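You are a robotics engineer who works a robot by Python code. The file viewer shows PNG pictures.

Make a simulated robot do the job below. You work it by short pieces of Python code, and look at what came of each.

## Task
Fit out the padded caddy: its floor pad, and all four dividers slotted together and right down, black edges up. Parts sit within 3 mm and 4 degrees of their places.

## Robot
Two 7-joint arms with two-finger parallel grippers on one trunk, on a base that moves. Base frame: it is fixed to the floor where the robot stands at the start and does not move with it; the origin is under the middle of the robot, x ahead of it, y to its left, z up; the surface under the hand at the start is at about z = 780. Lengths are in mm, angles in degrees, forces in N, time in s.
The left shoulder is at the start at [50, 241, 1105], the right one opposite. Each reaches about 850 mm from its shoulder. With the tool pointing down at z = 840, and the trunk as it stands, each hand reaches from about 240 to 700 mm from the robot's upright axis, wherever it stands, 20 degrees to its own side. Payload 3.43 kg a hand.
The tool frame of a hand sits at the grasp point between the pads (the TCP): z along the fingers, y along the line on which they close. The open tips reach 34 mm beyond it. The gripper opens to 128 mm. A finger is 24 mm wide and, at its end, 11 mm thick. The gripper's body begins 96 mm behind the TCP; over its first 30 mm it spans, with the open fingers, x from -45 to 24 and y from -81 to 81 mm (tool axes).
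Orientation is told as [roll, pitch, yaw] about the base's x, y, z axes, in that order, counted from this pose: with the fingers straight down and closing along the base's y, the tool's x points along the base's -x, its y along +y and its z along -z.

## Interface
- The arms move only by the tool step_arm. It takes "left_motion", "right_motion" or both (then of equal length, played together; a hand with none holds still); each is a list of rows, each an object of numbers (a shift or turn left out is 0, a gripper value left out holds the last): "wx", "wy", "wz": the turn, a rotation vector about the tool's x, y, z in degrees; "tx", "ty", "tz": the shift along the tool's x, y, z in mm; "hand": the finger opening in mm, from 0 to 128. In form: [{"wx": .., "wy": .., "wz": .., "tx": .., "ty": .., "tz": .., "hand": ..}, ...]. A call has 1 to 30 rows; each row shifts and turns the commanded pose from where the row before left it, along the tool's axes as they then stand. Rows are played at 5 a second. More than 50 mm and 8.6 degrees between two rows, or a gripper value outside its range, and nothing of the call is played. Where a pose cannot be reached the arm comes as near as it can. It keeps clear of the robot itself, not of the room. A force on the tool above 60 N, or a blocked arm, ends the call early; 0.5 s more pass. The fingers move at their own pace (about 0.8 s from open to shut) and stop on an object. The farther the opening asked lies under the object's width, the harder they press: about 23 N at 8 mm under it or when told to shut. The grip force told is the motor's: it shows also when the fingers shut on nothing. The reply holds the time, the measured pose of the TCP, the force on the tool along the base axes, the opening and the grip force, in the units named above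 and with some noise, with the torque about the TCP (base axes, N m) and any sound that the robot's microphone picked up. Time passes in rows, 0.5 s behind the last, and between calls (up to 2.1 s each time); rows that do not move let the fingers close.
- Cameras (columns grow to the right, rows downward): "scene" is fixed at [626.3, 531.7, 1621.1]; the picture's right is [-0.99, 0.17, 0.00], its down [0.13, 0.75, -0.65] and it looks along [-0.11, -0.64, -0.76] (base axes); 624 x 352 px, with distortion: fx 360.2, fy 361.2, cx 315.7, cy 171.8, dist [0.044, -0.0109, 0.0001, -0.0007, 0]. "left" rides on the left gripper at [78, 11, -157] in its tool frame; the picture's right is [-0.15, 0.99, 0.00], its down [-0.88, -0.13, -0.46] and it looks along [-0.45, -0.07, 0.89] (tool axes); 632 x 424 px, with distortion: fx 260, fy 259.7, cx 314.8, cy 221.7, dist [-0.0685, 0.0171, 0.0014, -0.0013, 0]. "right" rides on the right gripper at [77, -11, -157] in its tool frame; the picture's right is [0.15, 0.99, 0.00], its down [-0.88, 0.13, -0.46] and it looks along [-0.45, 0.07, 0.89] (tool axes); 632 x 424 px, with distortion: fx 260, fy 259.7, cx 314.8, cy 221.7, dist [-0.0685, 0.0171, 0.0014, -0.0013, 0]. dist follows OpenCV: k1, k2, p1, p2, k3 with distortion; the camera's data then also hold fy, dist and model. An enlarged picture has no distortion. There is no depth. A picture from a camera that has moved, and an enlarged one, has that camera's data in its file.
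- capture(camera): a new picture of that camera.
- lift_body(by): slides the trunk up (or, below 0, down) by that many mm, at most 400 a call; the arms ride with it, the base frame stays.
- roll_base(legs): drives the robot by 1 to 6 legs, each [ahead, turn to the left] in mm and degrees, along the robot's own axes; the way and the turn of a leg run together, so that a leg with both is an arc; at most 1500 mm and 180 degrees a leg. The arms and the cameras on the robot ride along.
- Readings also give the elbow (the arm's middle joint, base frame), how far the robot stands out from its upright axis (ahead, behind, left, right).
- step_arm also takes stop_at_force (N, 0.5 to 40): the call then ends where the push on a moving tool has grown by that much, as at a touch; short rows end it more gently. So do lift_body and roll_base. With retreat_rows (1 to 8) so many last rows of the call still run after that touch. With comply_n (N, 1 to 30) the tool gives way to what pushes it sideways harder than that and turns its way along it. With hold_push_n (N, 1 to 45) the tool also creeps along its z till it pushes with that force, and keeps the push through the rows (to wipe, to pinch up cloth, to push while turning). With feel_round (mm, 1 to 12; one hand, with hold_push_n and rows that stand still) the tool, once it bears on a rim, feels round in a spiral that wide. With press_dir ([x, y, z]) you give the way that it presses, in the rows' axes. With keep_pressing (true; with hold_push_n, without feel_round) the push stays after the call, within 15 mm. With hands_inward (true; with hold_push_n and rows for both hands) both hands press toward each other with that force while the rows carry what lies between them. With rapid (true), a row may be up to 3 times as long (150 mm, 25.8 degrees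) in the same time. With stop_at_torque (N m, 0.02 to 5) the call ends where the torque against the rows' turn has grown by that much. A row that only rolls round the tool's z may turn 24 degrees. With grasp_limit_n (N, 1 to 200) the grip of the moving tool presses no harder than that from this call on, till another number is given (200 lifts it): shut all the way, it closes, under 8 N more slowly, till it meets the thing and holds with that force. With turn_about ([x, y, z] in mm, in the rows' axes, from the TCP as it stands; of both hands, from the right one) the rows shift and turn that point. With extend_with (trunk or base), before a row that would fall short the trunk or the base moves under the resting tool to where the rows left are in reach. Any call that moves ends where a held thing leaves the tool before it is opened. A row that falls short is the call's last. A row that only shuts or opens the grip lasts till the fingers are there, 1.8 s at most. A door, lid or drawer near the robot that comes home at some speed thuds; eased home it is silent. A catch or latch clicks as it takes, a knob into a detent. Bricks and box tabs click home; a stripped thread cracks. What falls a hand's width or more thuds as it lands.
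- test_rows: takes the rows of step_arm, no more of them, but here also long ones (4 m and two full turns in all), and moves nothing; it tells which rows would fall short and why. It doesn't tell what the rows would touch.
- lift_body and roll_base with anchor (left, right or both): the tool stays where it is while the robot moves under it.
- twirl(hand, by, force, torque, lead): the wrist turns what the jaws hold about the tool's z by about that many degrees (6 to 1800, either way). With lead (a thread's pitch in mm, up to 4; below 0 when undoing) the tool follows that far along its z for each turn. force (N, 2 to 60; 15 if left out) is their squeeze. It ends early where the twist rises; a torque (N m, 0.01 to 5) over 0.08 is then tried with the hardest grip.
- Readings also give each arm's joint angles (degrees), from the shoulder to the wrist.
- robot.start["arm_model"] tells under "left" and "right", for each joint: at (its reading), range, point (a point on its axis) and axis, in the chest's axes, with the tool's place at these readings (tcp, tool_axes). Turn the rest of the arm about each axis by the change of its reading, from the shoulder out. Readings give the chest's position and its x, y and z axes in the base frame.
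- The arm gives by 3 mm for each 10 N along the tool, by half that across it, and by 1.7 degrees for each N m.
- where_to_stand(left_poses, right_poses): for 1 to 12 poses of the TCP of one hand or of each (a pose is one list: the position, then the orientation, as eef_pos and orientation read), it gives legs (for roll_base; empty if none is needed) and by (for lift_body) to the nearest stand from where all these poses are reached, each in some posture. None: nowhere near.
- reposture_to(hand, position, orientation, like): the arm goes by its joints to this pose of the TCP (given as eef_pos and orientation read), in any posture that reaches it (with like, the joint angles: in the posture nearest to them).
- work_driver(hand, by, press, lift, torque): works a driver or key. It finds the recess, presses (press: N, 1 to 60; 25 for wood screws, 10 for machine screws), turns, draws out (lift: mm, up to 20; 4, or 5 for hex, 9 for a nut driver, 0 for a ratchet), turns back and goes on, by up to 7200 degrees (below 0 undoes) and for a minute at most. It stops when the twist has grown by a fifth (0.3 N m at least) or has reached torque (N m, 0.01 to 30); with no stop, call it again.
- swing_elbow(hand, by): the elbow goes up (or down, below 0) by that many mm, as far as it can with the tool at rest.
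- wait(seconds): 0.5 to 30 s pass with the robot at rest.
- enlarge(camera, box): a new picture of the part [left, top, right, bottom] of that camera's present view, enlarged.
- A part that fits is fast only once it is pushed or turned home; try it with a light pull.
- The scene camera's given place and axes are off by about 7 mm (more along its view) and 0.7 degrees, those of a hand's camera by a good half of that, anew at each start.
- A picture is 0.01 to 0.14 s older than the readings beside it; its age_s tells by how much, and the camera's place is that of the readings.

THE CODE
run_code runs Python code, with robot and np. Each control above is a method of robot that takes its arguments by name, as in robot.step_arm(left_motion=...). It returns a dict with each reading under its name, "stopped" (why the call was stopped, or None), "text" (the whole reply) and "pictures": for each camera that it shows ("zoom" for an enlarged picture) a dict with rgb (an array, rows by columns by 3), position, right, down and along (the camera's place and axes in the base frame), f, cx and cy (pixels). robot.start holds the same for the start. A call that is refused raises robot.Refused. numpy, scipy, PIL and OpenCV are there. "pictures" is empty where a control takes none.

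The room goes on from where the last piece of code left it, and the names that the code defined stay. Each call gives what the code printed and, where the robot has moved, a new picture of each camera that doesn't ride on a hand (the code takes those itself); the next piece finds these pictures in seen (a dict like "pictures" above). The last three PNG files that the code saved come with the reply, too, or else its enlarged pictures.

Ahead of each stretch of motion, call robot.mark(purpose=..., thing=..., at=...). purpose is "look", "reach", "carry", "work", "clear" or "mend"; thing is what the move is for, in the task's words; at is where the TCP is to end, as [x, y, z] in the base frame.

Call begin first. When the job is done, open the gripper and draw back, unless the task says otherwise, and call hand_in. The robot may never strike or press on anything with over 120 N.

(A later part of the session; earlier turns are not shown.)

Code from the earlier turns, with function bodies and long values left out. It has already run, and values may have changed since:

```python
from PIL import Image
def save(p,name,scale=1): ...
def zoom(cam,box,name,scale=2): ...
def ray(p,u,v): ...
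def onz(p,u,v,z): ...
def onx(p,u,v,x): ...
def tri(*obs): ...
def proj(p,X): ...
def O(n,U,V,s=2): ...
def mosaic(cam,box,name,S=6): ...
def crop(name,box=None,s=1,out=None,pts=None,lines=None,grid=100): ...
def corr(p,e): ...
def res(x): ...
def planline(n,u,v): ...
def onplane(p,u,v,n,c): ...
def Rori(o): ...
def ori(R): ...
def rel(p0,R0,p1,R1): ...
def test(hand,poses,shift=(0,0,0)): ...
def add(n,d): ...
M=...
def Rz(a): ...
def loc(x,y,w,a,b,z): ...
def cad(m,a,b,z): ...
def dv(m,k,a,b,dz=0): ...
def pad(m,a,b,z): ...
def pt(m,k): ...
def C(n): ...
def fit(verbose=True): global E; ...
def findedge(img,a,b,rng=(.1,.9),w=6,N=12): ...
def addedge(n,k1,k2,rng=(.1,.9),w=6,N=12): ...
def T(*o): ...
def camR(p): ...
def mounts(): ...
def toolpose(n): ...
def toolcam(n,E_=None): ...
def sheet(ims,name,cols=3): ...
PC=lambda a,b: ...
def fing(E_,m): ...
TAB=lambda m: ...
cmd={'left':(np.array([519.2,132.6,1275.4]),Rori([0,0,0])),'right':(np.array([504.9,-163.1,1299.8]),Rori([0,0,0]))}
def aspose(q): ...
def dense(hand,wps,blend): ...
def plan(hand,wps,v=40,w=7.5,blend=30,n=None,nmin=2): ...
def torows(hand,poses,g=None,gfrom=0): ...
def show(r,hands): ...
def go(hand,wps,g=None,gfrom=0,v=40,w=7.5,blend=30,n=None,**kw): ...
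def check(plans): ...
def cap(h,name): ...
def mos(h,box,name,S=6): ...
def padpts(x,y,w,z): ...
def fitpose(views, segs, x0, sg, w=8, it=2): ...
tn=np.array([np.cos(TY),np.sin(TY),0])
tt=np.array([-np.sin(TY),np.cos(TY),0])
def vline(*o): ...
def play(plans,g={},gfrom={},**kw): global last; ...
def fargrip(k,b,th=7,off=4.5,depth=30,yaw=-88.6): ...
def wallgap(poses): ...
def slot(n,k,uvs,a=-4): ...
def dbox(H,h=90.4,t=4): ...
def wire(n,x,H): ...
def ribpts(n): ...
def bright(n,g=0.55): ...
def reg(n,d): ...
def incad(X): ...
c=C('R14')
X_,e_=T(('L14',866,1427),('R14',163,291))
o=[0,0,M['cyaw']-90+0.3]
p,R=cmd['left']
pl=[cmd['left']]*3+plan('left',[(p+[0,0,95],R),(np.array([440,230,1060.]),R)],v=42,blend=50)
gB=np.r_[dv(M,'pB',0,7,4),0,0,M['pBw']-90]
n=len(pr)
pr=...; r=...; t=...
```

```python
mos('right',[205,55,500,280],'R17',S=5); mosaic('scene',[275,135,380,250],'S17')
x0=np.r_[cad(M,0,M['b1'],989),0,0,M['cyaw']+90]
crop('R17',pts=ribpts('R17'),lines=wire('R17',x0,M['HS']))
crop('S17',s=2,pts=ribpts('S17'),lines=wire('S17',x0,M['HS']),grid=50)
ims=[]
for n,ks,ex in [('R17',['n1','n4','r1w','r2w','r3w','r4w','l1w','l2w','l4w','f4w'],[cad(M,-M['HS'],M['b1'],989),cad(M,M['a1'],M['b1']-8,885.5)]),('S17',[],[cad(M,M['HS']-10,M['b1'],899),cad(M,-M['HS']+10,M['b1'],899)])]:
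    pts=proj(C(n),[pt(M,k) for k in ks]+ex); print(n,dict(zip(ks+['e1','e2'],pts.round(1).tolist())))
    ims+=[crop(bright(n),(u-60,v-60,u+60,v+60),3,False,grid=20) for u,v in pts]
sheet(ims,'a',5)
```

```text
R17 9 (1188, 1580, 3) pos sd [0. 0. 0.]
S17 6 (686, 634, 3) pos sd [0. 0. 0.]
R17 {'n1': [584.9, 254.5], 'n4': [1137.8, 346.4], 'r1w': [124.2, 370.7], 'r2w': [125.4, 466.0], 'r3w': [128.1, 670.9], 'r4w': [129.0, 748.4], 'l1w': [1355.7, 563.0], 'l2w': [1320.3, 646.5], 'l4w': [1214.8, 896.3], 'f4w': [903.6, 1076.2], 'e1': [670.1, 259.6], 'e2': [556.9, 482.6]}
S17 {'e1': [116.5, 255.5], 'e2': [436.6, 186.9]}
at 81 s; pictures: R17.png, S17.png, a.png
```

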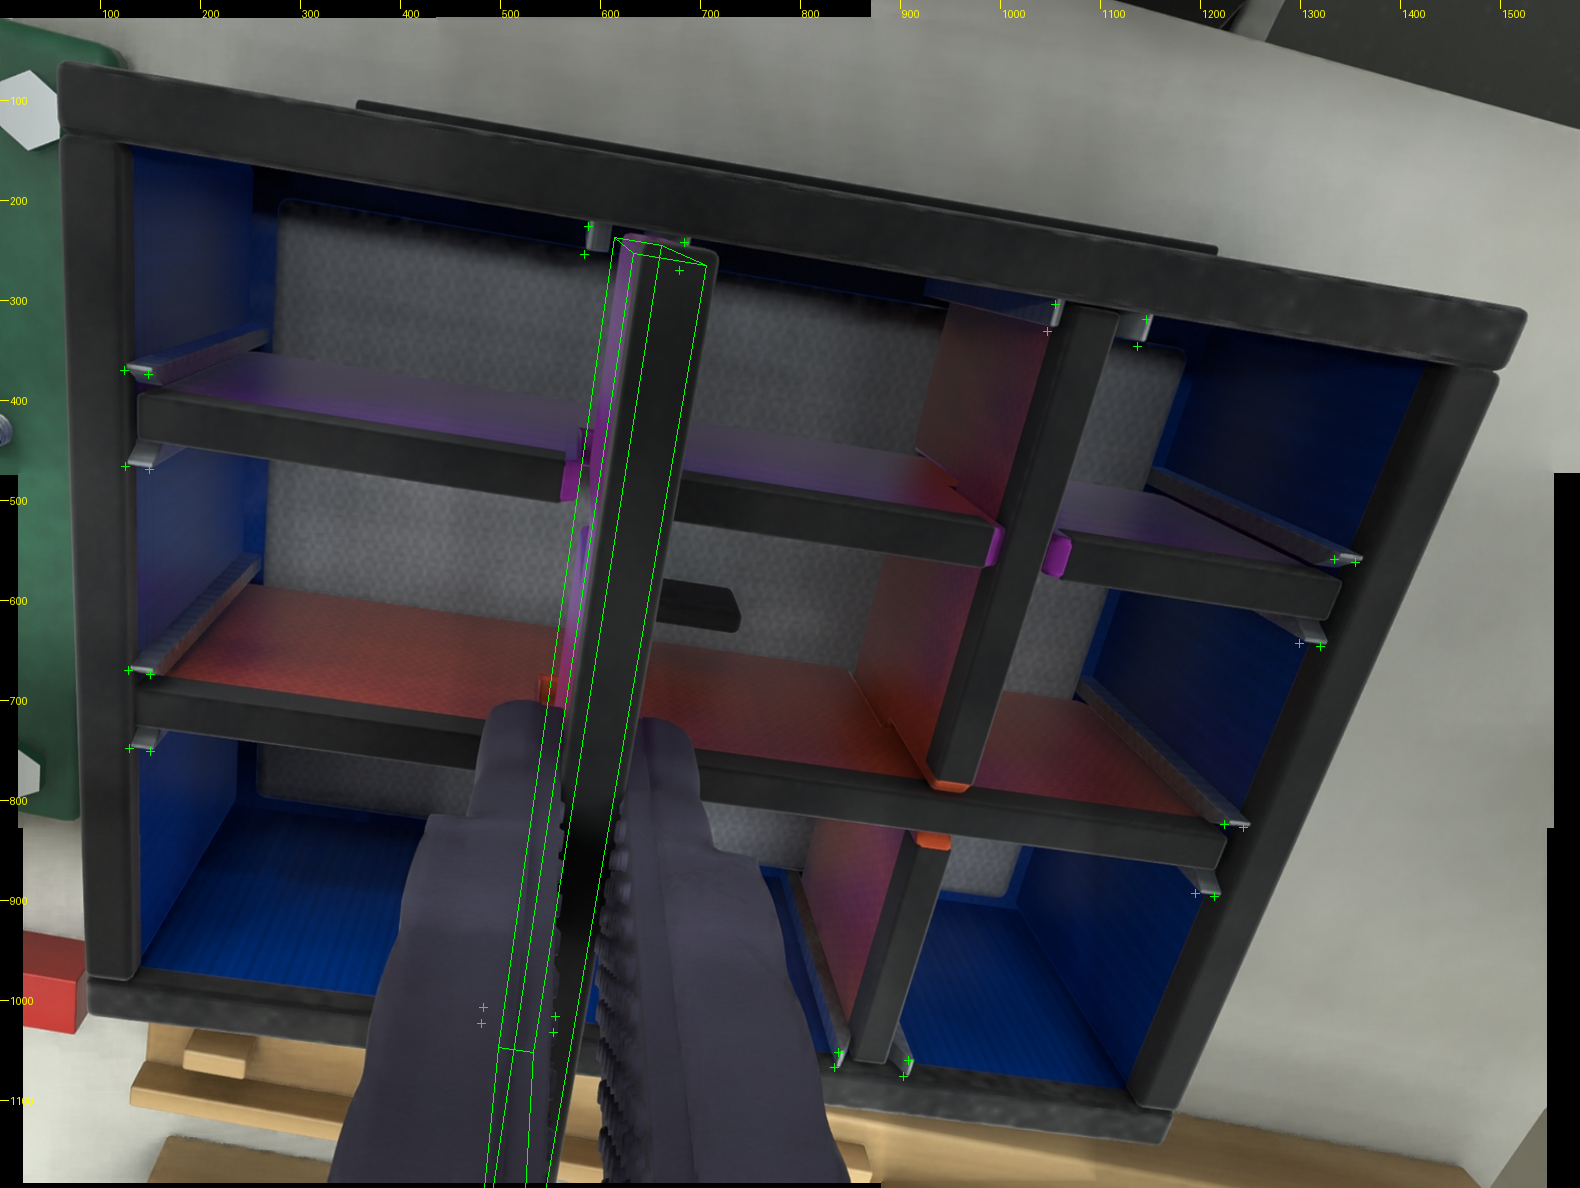

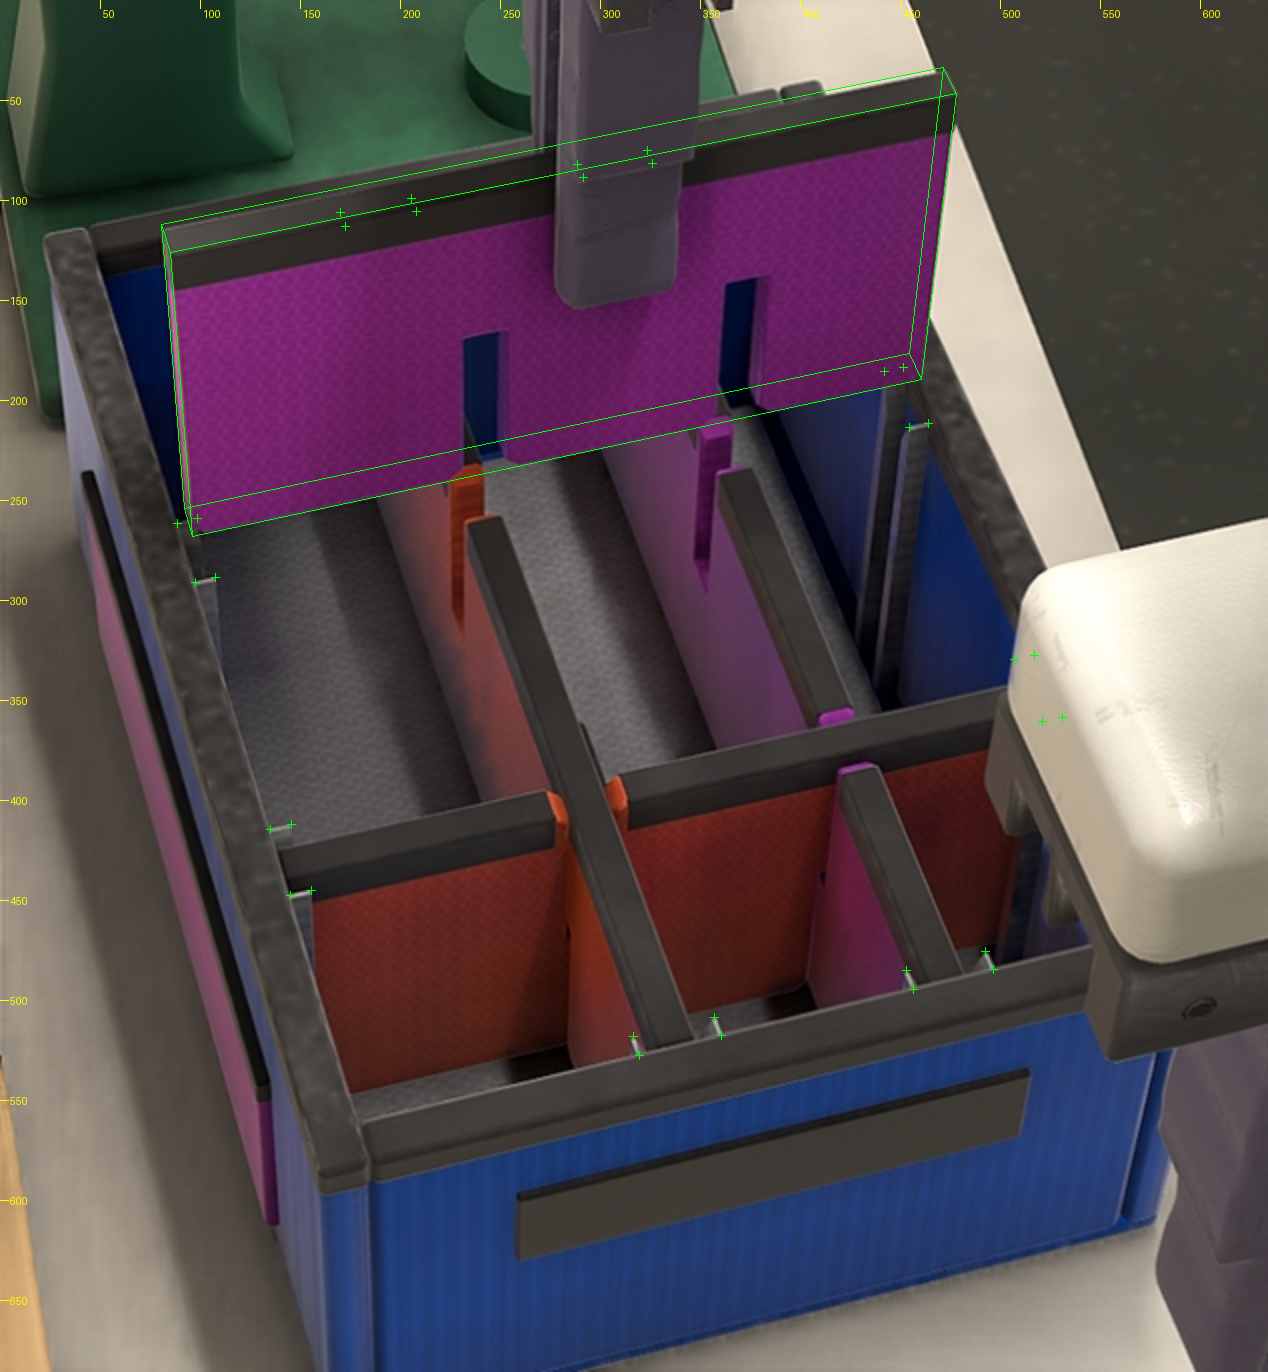

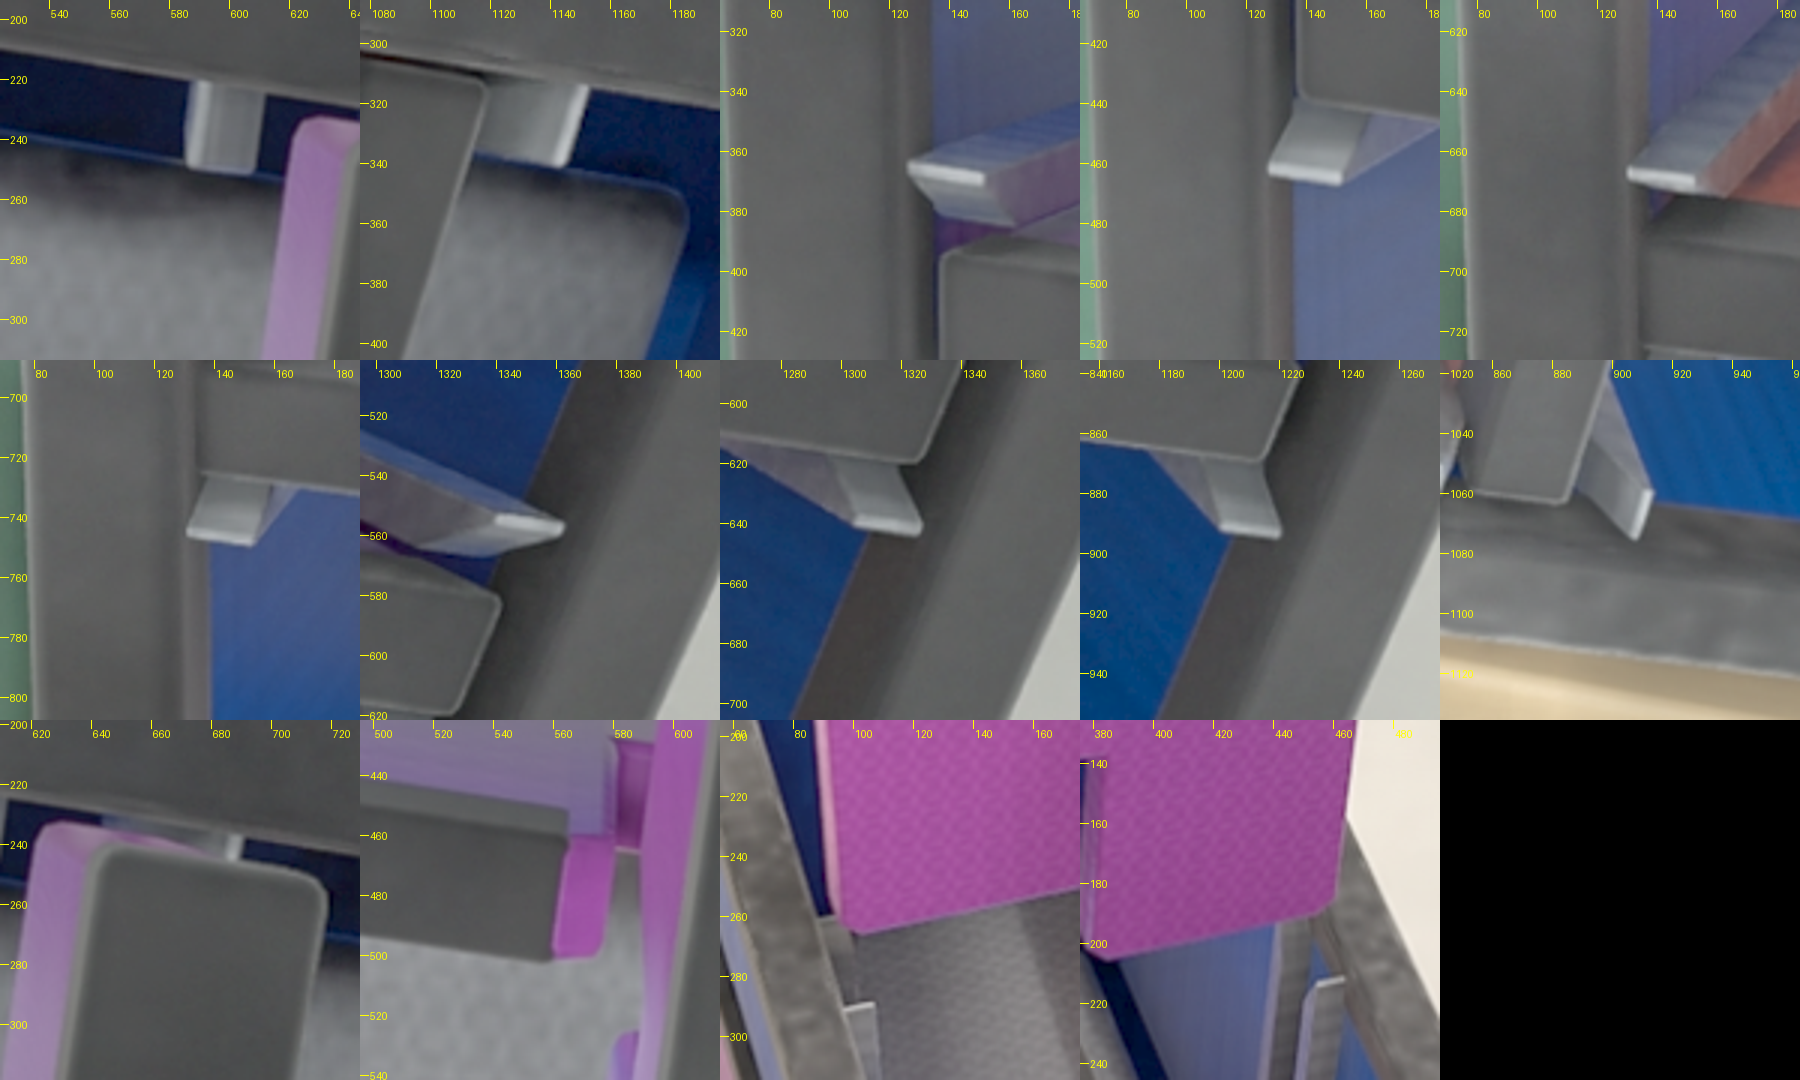

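```python
reg('R17',dict(n1=(588.5,249),n4=(1143.5,340.5),r1w=(127,365.5),r2w=(128,461.5),r3w=(130.5,667),r4w=(131,744.5),l1w=(1362,558),l2w=(1326.5,642),l4w=(1220.5,893),f4w=(907.5,1075)))
c=C('R17')
e1,e2=incad(onz(c,640,239,989)),incad(onz(c,720,252,989))
print('SB end',e1,e2,'want',-M['HS'],M['b1'],'bottom',incad(onz(c,622,231,901)),'LA slot edge',incad(onz(c,559,502,885.5)))
da=float(np.clip(-M['HS']-0.1-(e1[0]+e2[0])/2,-1,1)); db=float(np.clip(M['b1']+0.2-(e1[1]+e2[1])/2,-1,1)); print(da,db)
p=cmd['right'][0]+Rz(M['cyaw'])@[da*0.6,db,0]; o=[0,0.1,M['cyaw']]
pr=plan('right',[[p[0],p[1],989,*o],[p[0],p[1],883,*o]],v=5,blend=2); print(len(pr))
r=play({'right':pr},stop_at_force=8)
cap('right','r18')
```

```text
R17 [-0.31  0.74  0.74  0.01 -0.09  0.  ] rms 0.33
SB end [-83.84 -33.86 989.  ] [-83.88 -25.19 989.  ] want -83.39689260200322 -29.9511215618117 bottom [-83.55 -33.45 901.  ] LA slot edge [-35.26 -37.58 885.5 ]
0.36310739799678515 -0.22612156181170207
25
right t 86.5 pos [496.5, -68.9, 890.0] ori [0.1, -0.3, 5.5] | cmd [496.2 -69.2 890. ] [0.   0.1  5.46] | F [0.6, -0.7, 1.6] M [-0.01, 0.02, -0.03] w 7.1 gf 22.7 J [110.0, 20.0, -121.1, 122.4, -85.9, 60.2, -89.3] chest [171.9, 1.3, 1182.0]
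STOPPED stopped in row 24 (right hand): the force on the tool changed by as much as was asked; the commanded pose now lies on the row's line, as far along as the tool got
  >> ["right joints allow a turn about the tool's z of: [280.0, -80.0]", "stopped in row 24 (right hand): the force on the tool changed by as much as was asked; the commanded pose now lies on the row's line, as far along as the tool got"]
at 86 s; pictures: scene, r18.png
```

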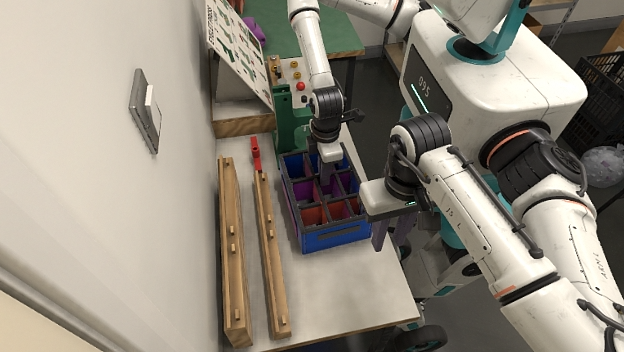

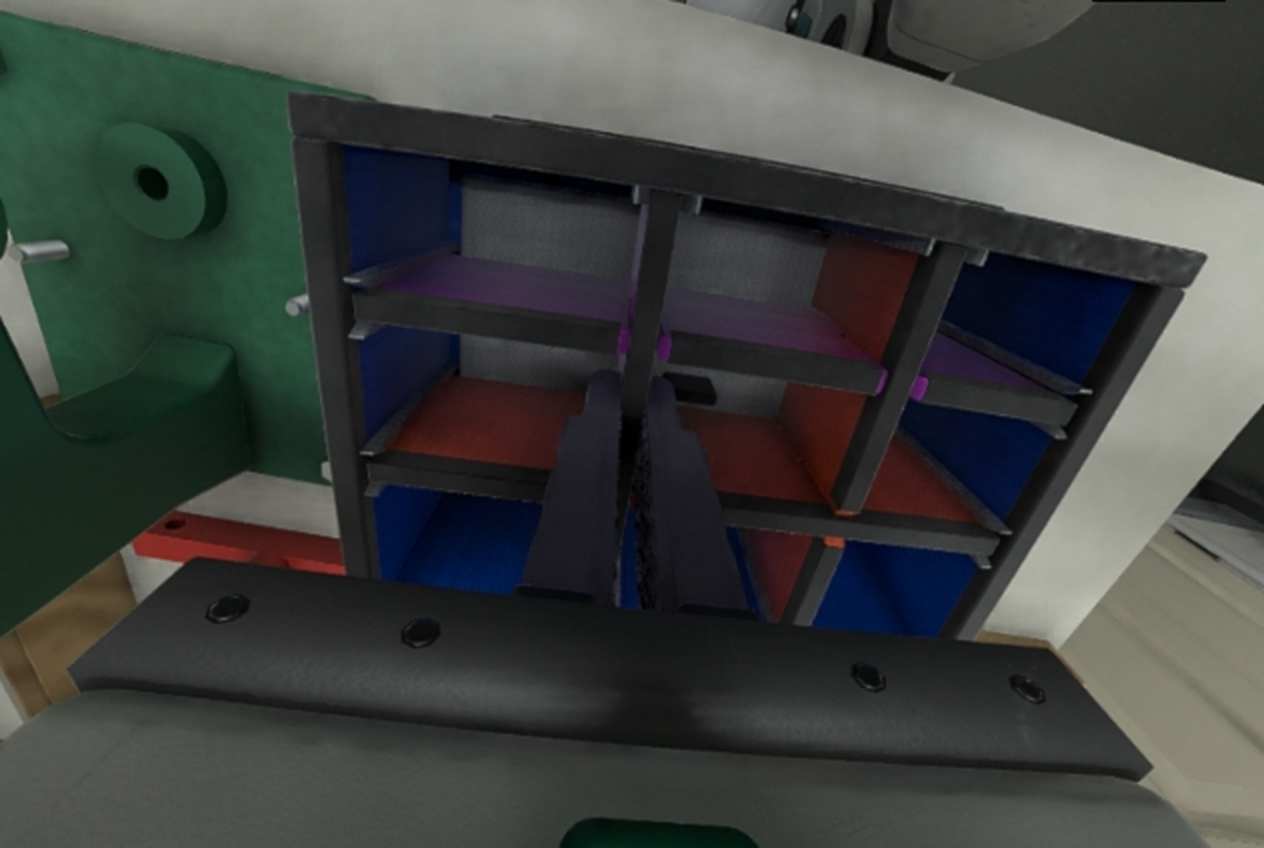

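```python
p,R=cmd['right']
robot.mark(purpose='clear',thing='short purple divider',at=[float(p[0]),float(p[1]),1120])
pr=[cmd['right']]*3+plan('right',[(np.r_[p[:2],1120],R)],v=42)
rows=torows('right',pr,34)
for q in rows[6:]: q['hand']=128.
t=robot.test_rows(right_motion=rows)['text']; print(t); assert t.startswith('every')
r=robot.step_arm(right_motion=rows); last=r; cmd['right']=pr[-1]; show(r,['right','left'])
cap('right','r19')
mos('right',[235,75,435,245],'R19'); mosaic('scene',[275,135,380,255],'S19')
crop('R19');crop('S19',s=2,grid=50)
```

```text
every row is in reach
right t 89.5 pos [497.6, -69.7, 1120.2] ori [0.1, 0.1, 5.5] | cmd [ 496.2  -69.2 1120. ] [0.   0.1  5.46] | F [0.5, -0.1, 0.7] M [0.01, 0.0, 0.01] w 128.1 gf 0.1 J [130.5, 27.1, -99.0, 113.0, -52.7, 86.0, -103.8] chest [171.9, 1.4, 1181.6]
left t 89.5 pos [441.0, 228.2, 1060.4] ori [0.2, -0.2, -84.2] | cmd [ 440.  230. 1060.] [  0.     0.   -84.24] | F [-0.2, -1.0, 0.0] M [-0.03, -0.01, -0.01] w 32.1 gf 0.0 J [116.7, 65.0, -88.7, 140.0, 116.7, -97.3, -7.3] chest [171.9, 1.4, 1181.6]
  >> ["right joints allow a turn about the tool's z of: [310.0, -80.0]"]
R19 9 (1057, 1268, 3) pos sd [0. 0. 0.]
S19 6 (716, 634, 3) pos sd [0. 0. 0.]
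at 90 s; pictures: scene, r19.png, R19.png, S19.png
```

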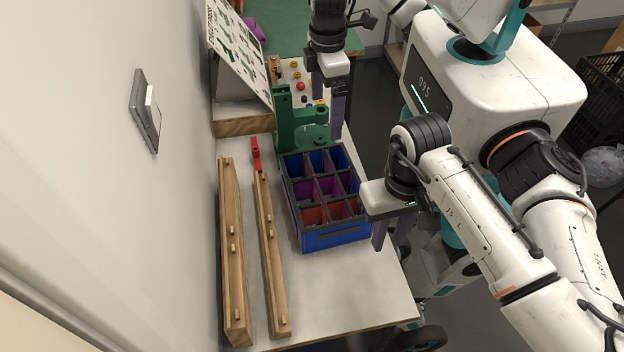

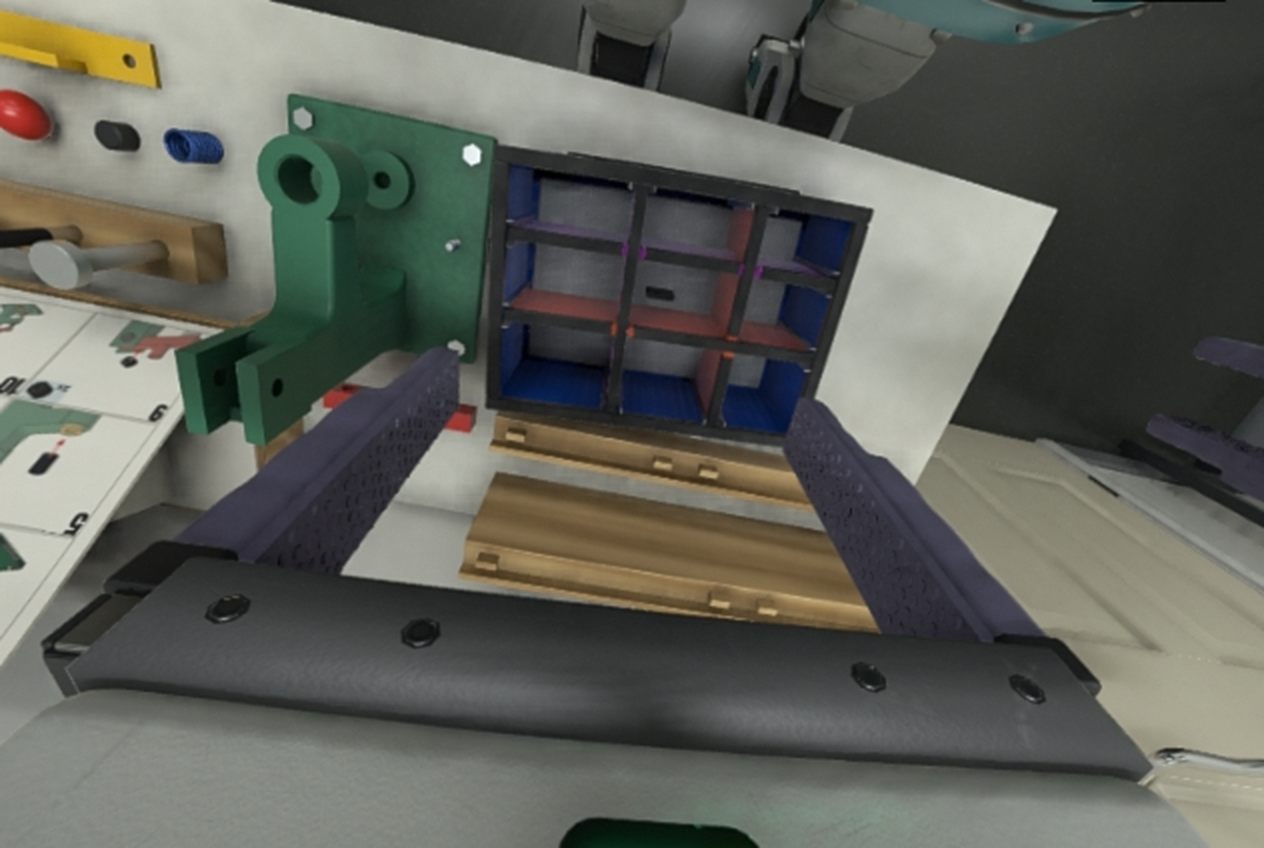

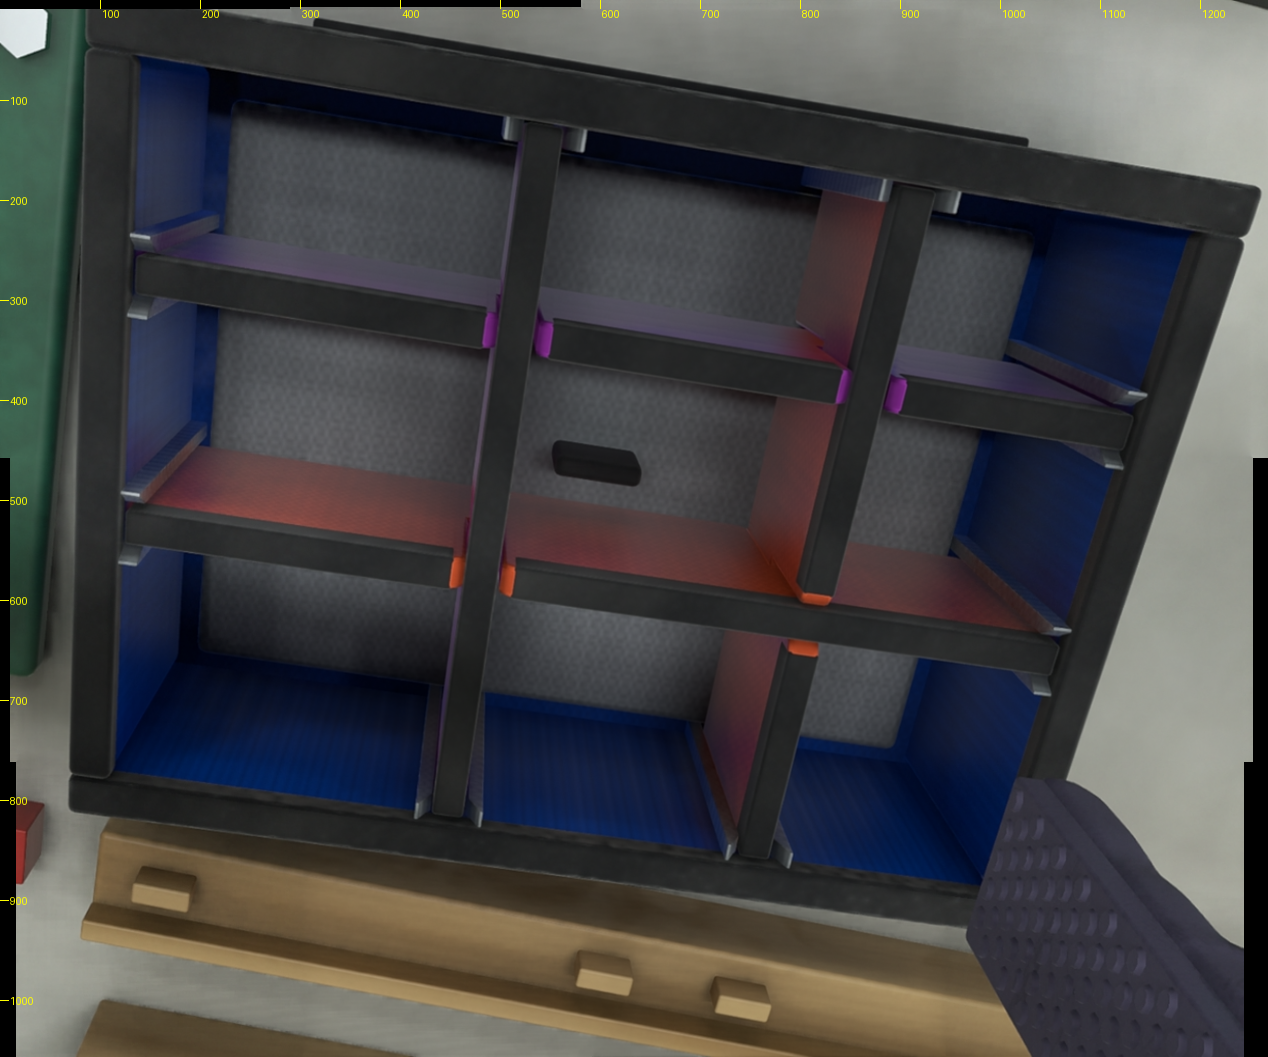

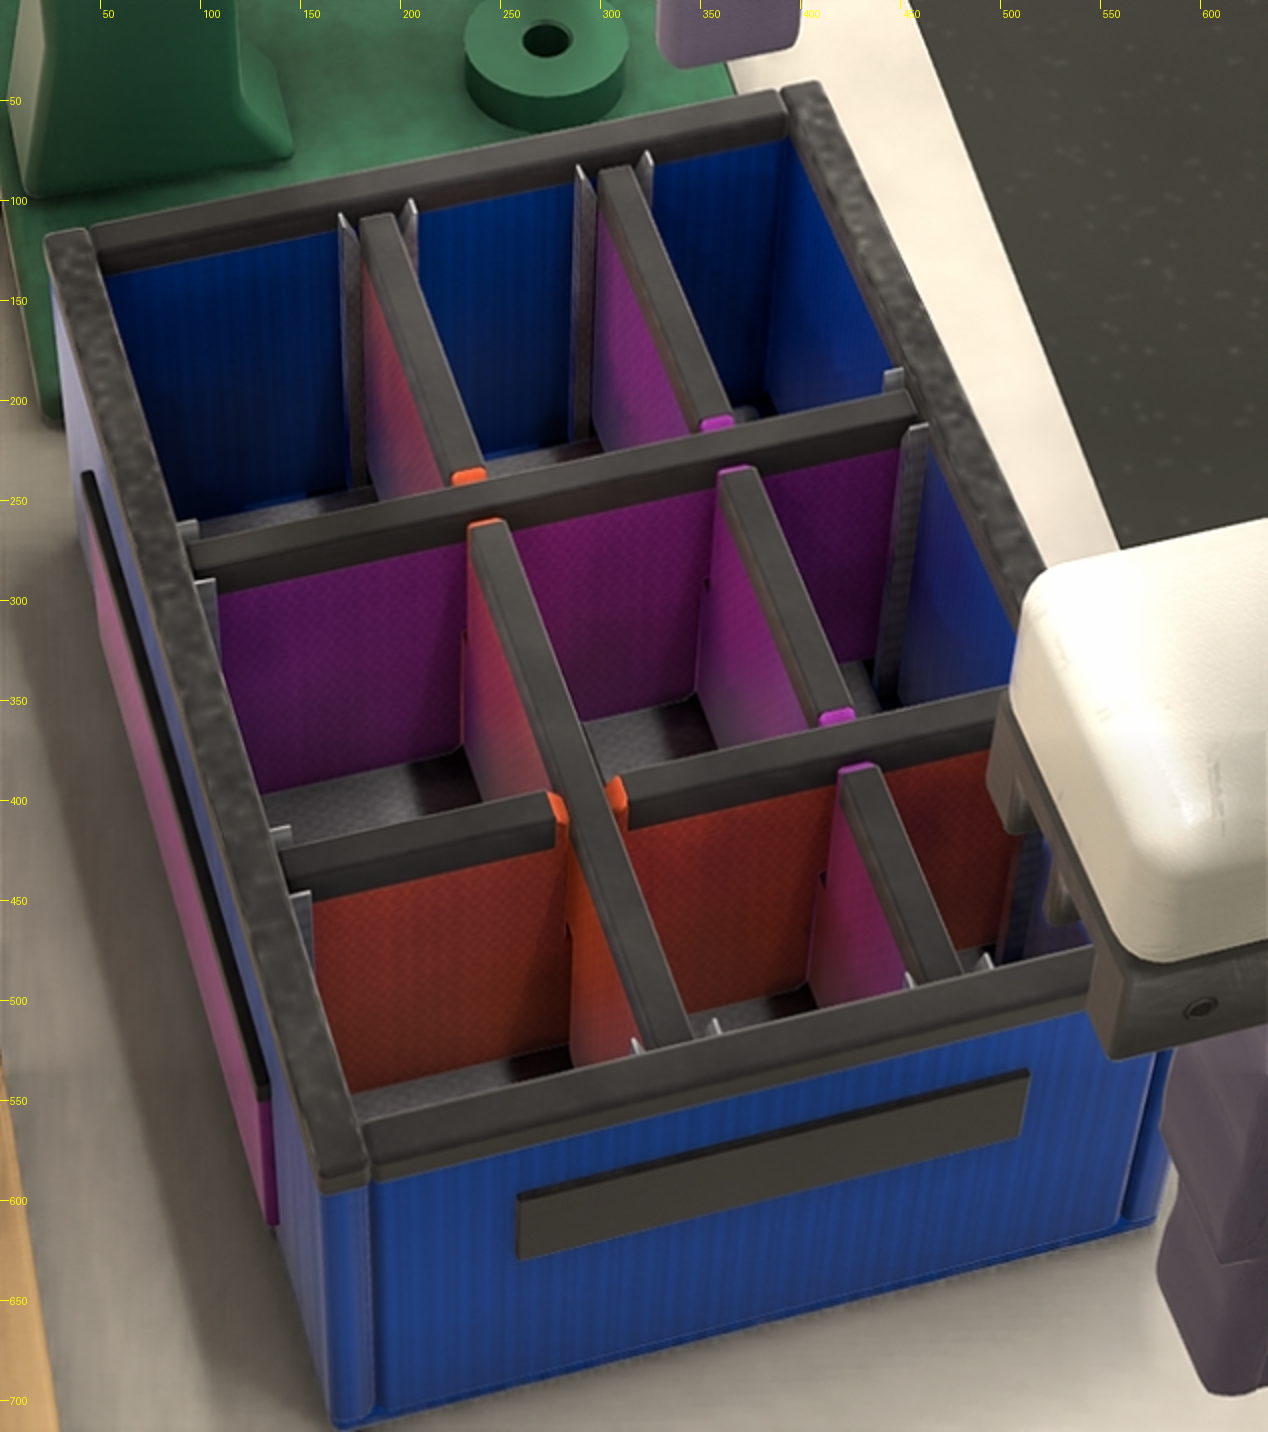

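```python
reg('R19',dict(r1w=(131,236),r2w=(128,316),r3w=(122,494),r4w=(119,562),l1w=(1146,396),l2w=(1123,466),l3w=(1071,631),l4w=(1050,694),n1=(504,139),n2=(583,152),n3=(885,201),n4=(954,213),f1w=(416,818),f2w=(480,826),f3w=(728,859),f4w=(788,867)))
for nm,a,b in [('LA -end',(134,286),(298.5,85)),('LA slot1',(550,358),(359,237.5)),('LA slot2',(901,413),(419.5,386.5)),('LO -end',(125,543),(180,108.5)),('LO slot1',(511,597),(234,264)),('SB far end',(463,817),(96,284)),('SB near end',(563,127),(458,207)),('SO far end',(767,859),(144,440)),('SO slot',(816,656),(276,411))]:
    X_,e_=T(('R19',*a),('S19',*b)); print(nm,incad(X_),e_)
print('channels',M['a1'],M['a2'],M['b1'],M['b2'],'(corner points lie +4 from them)')
c=C('R19')
print('pad corners',[incad(onz(c,*uv,794.5)) for uv in [(233,99),(1035,231),(893,748),(198,650)]])
X_,e_=T(('R19',599,471),('R5',541,503)); print('tab top',incad(X_),e_,'on table it was',M['tz'],'divider height',M['zn']-M['rkz'])
a=Image.fromarray(robot.start['pictures']['scene']['rgb']).crop((110,0,430,352)).resize((800,880),Image.LANCZOS)
b=Image.fromarray(robot.capture(camera='scene')['pictures']['scene']['rgb']).crop((110,0,430,352)).resize((800,880),Image.LANCZOS)
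sheet([a,b],'a')
```

```text
R19 [-0.07 -0.7   0.16  0.04  0.04  0.02] rms 1.03
LA -end [ -36.82 -119.32  884.5 ] [0.6, 0.6]
LA slot1 [-35.41 -21.61 885.5 ] [0.4, 0.4]
LA slot2 [-35.12  63.35 886.1 ] [0.5, 0.5]
LO -end [  22.02 -118.52  886.3 ] [0.1, 0.1]
LO slot1 [ 22.39 -22.22 885.2 ] [0.2, 0.2]
SB far end [ 83.58 -26.36 886.5 ] [0.5, 0.5]
SB near end [-83.79 -26.43 885.8 ] [0.4, 0.4]
SO far end [ 83.7   57.91 885.8 ] [0.2, 0.2]
SO slot [ 26.54  57.85 884.4 ] [0.2, 0.2]
channels -39.792726123395234 18.05040393600246 -29.9511215618117 54.93755553344379 (corner points lie +4 from them)
pad corners [array([ -78.08, -112.23,  794.5 ]), array([-77.89, 113.07, 794.5 ]), array([ 78.48, 113.28, 794.5 ]), array([  77.81, -112.81,  794.5 ])]
tab top [  0.6    0.96 818.  ] [0.1, 0.1] on table it was 811.4261628161684 divider height 90.42344589436175
at 90 s; pictures: a.png
```

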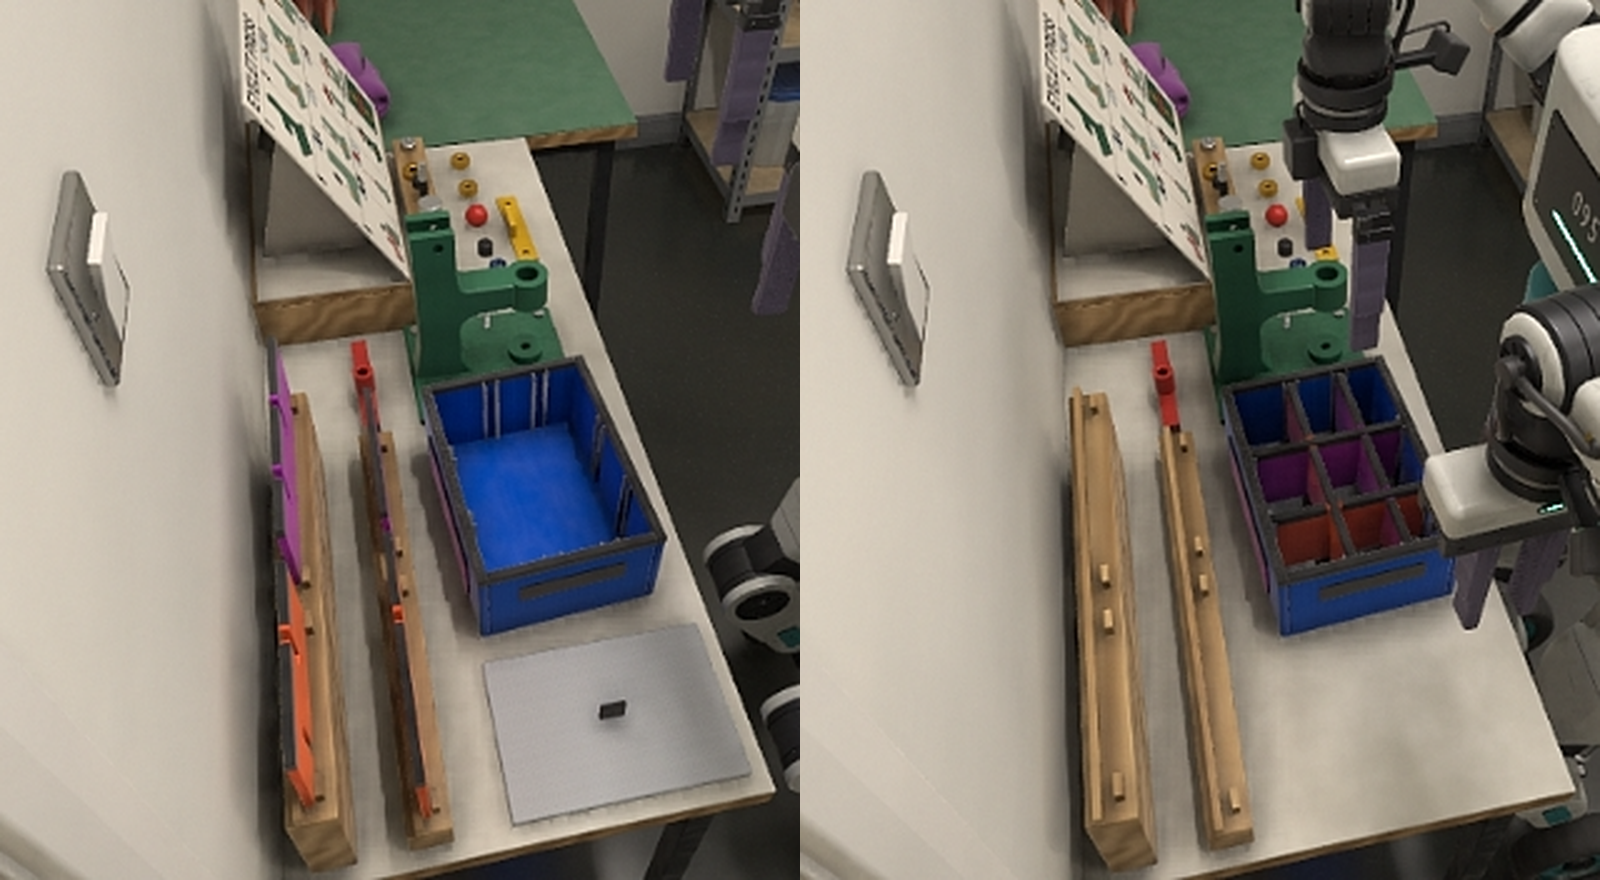

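Request:
hand_in()

```text
Handed in.
```

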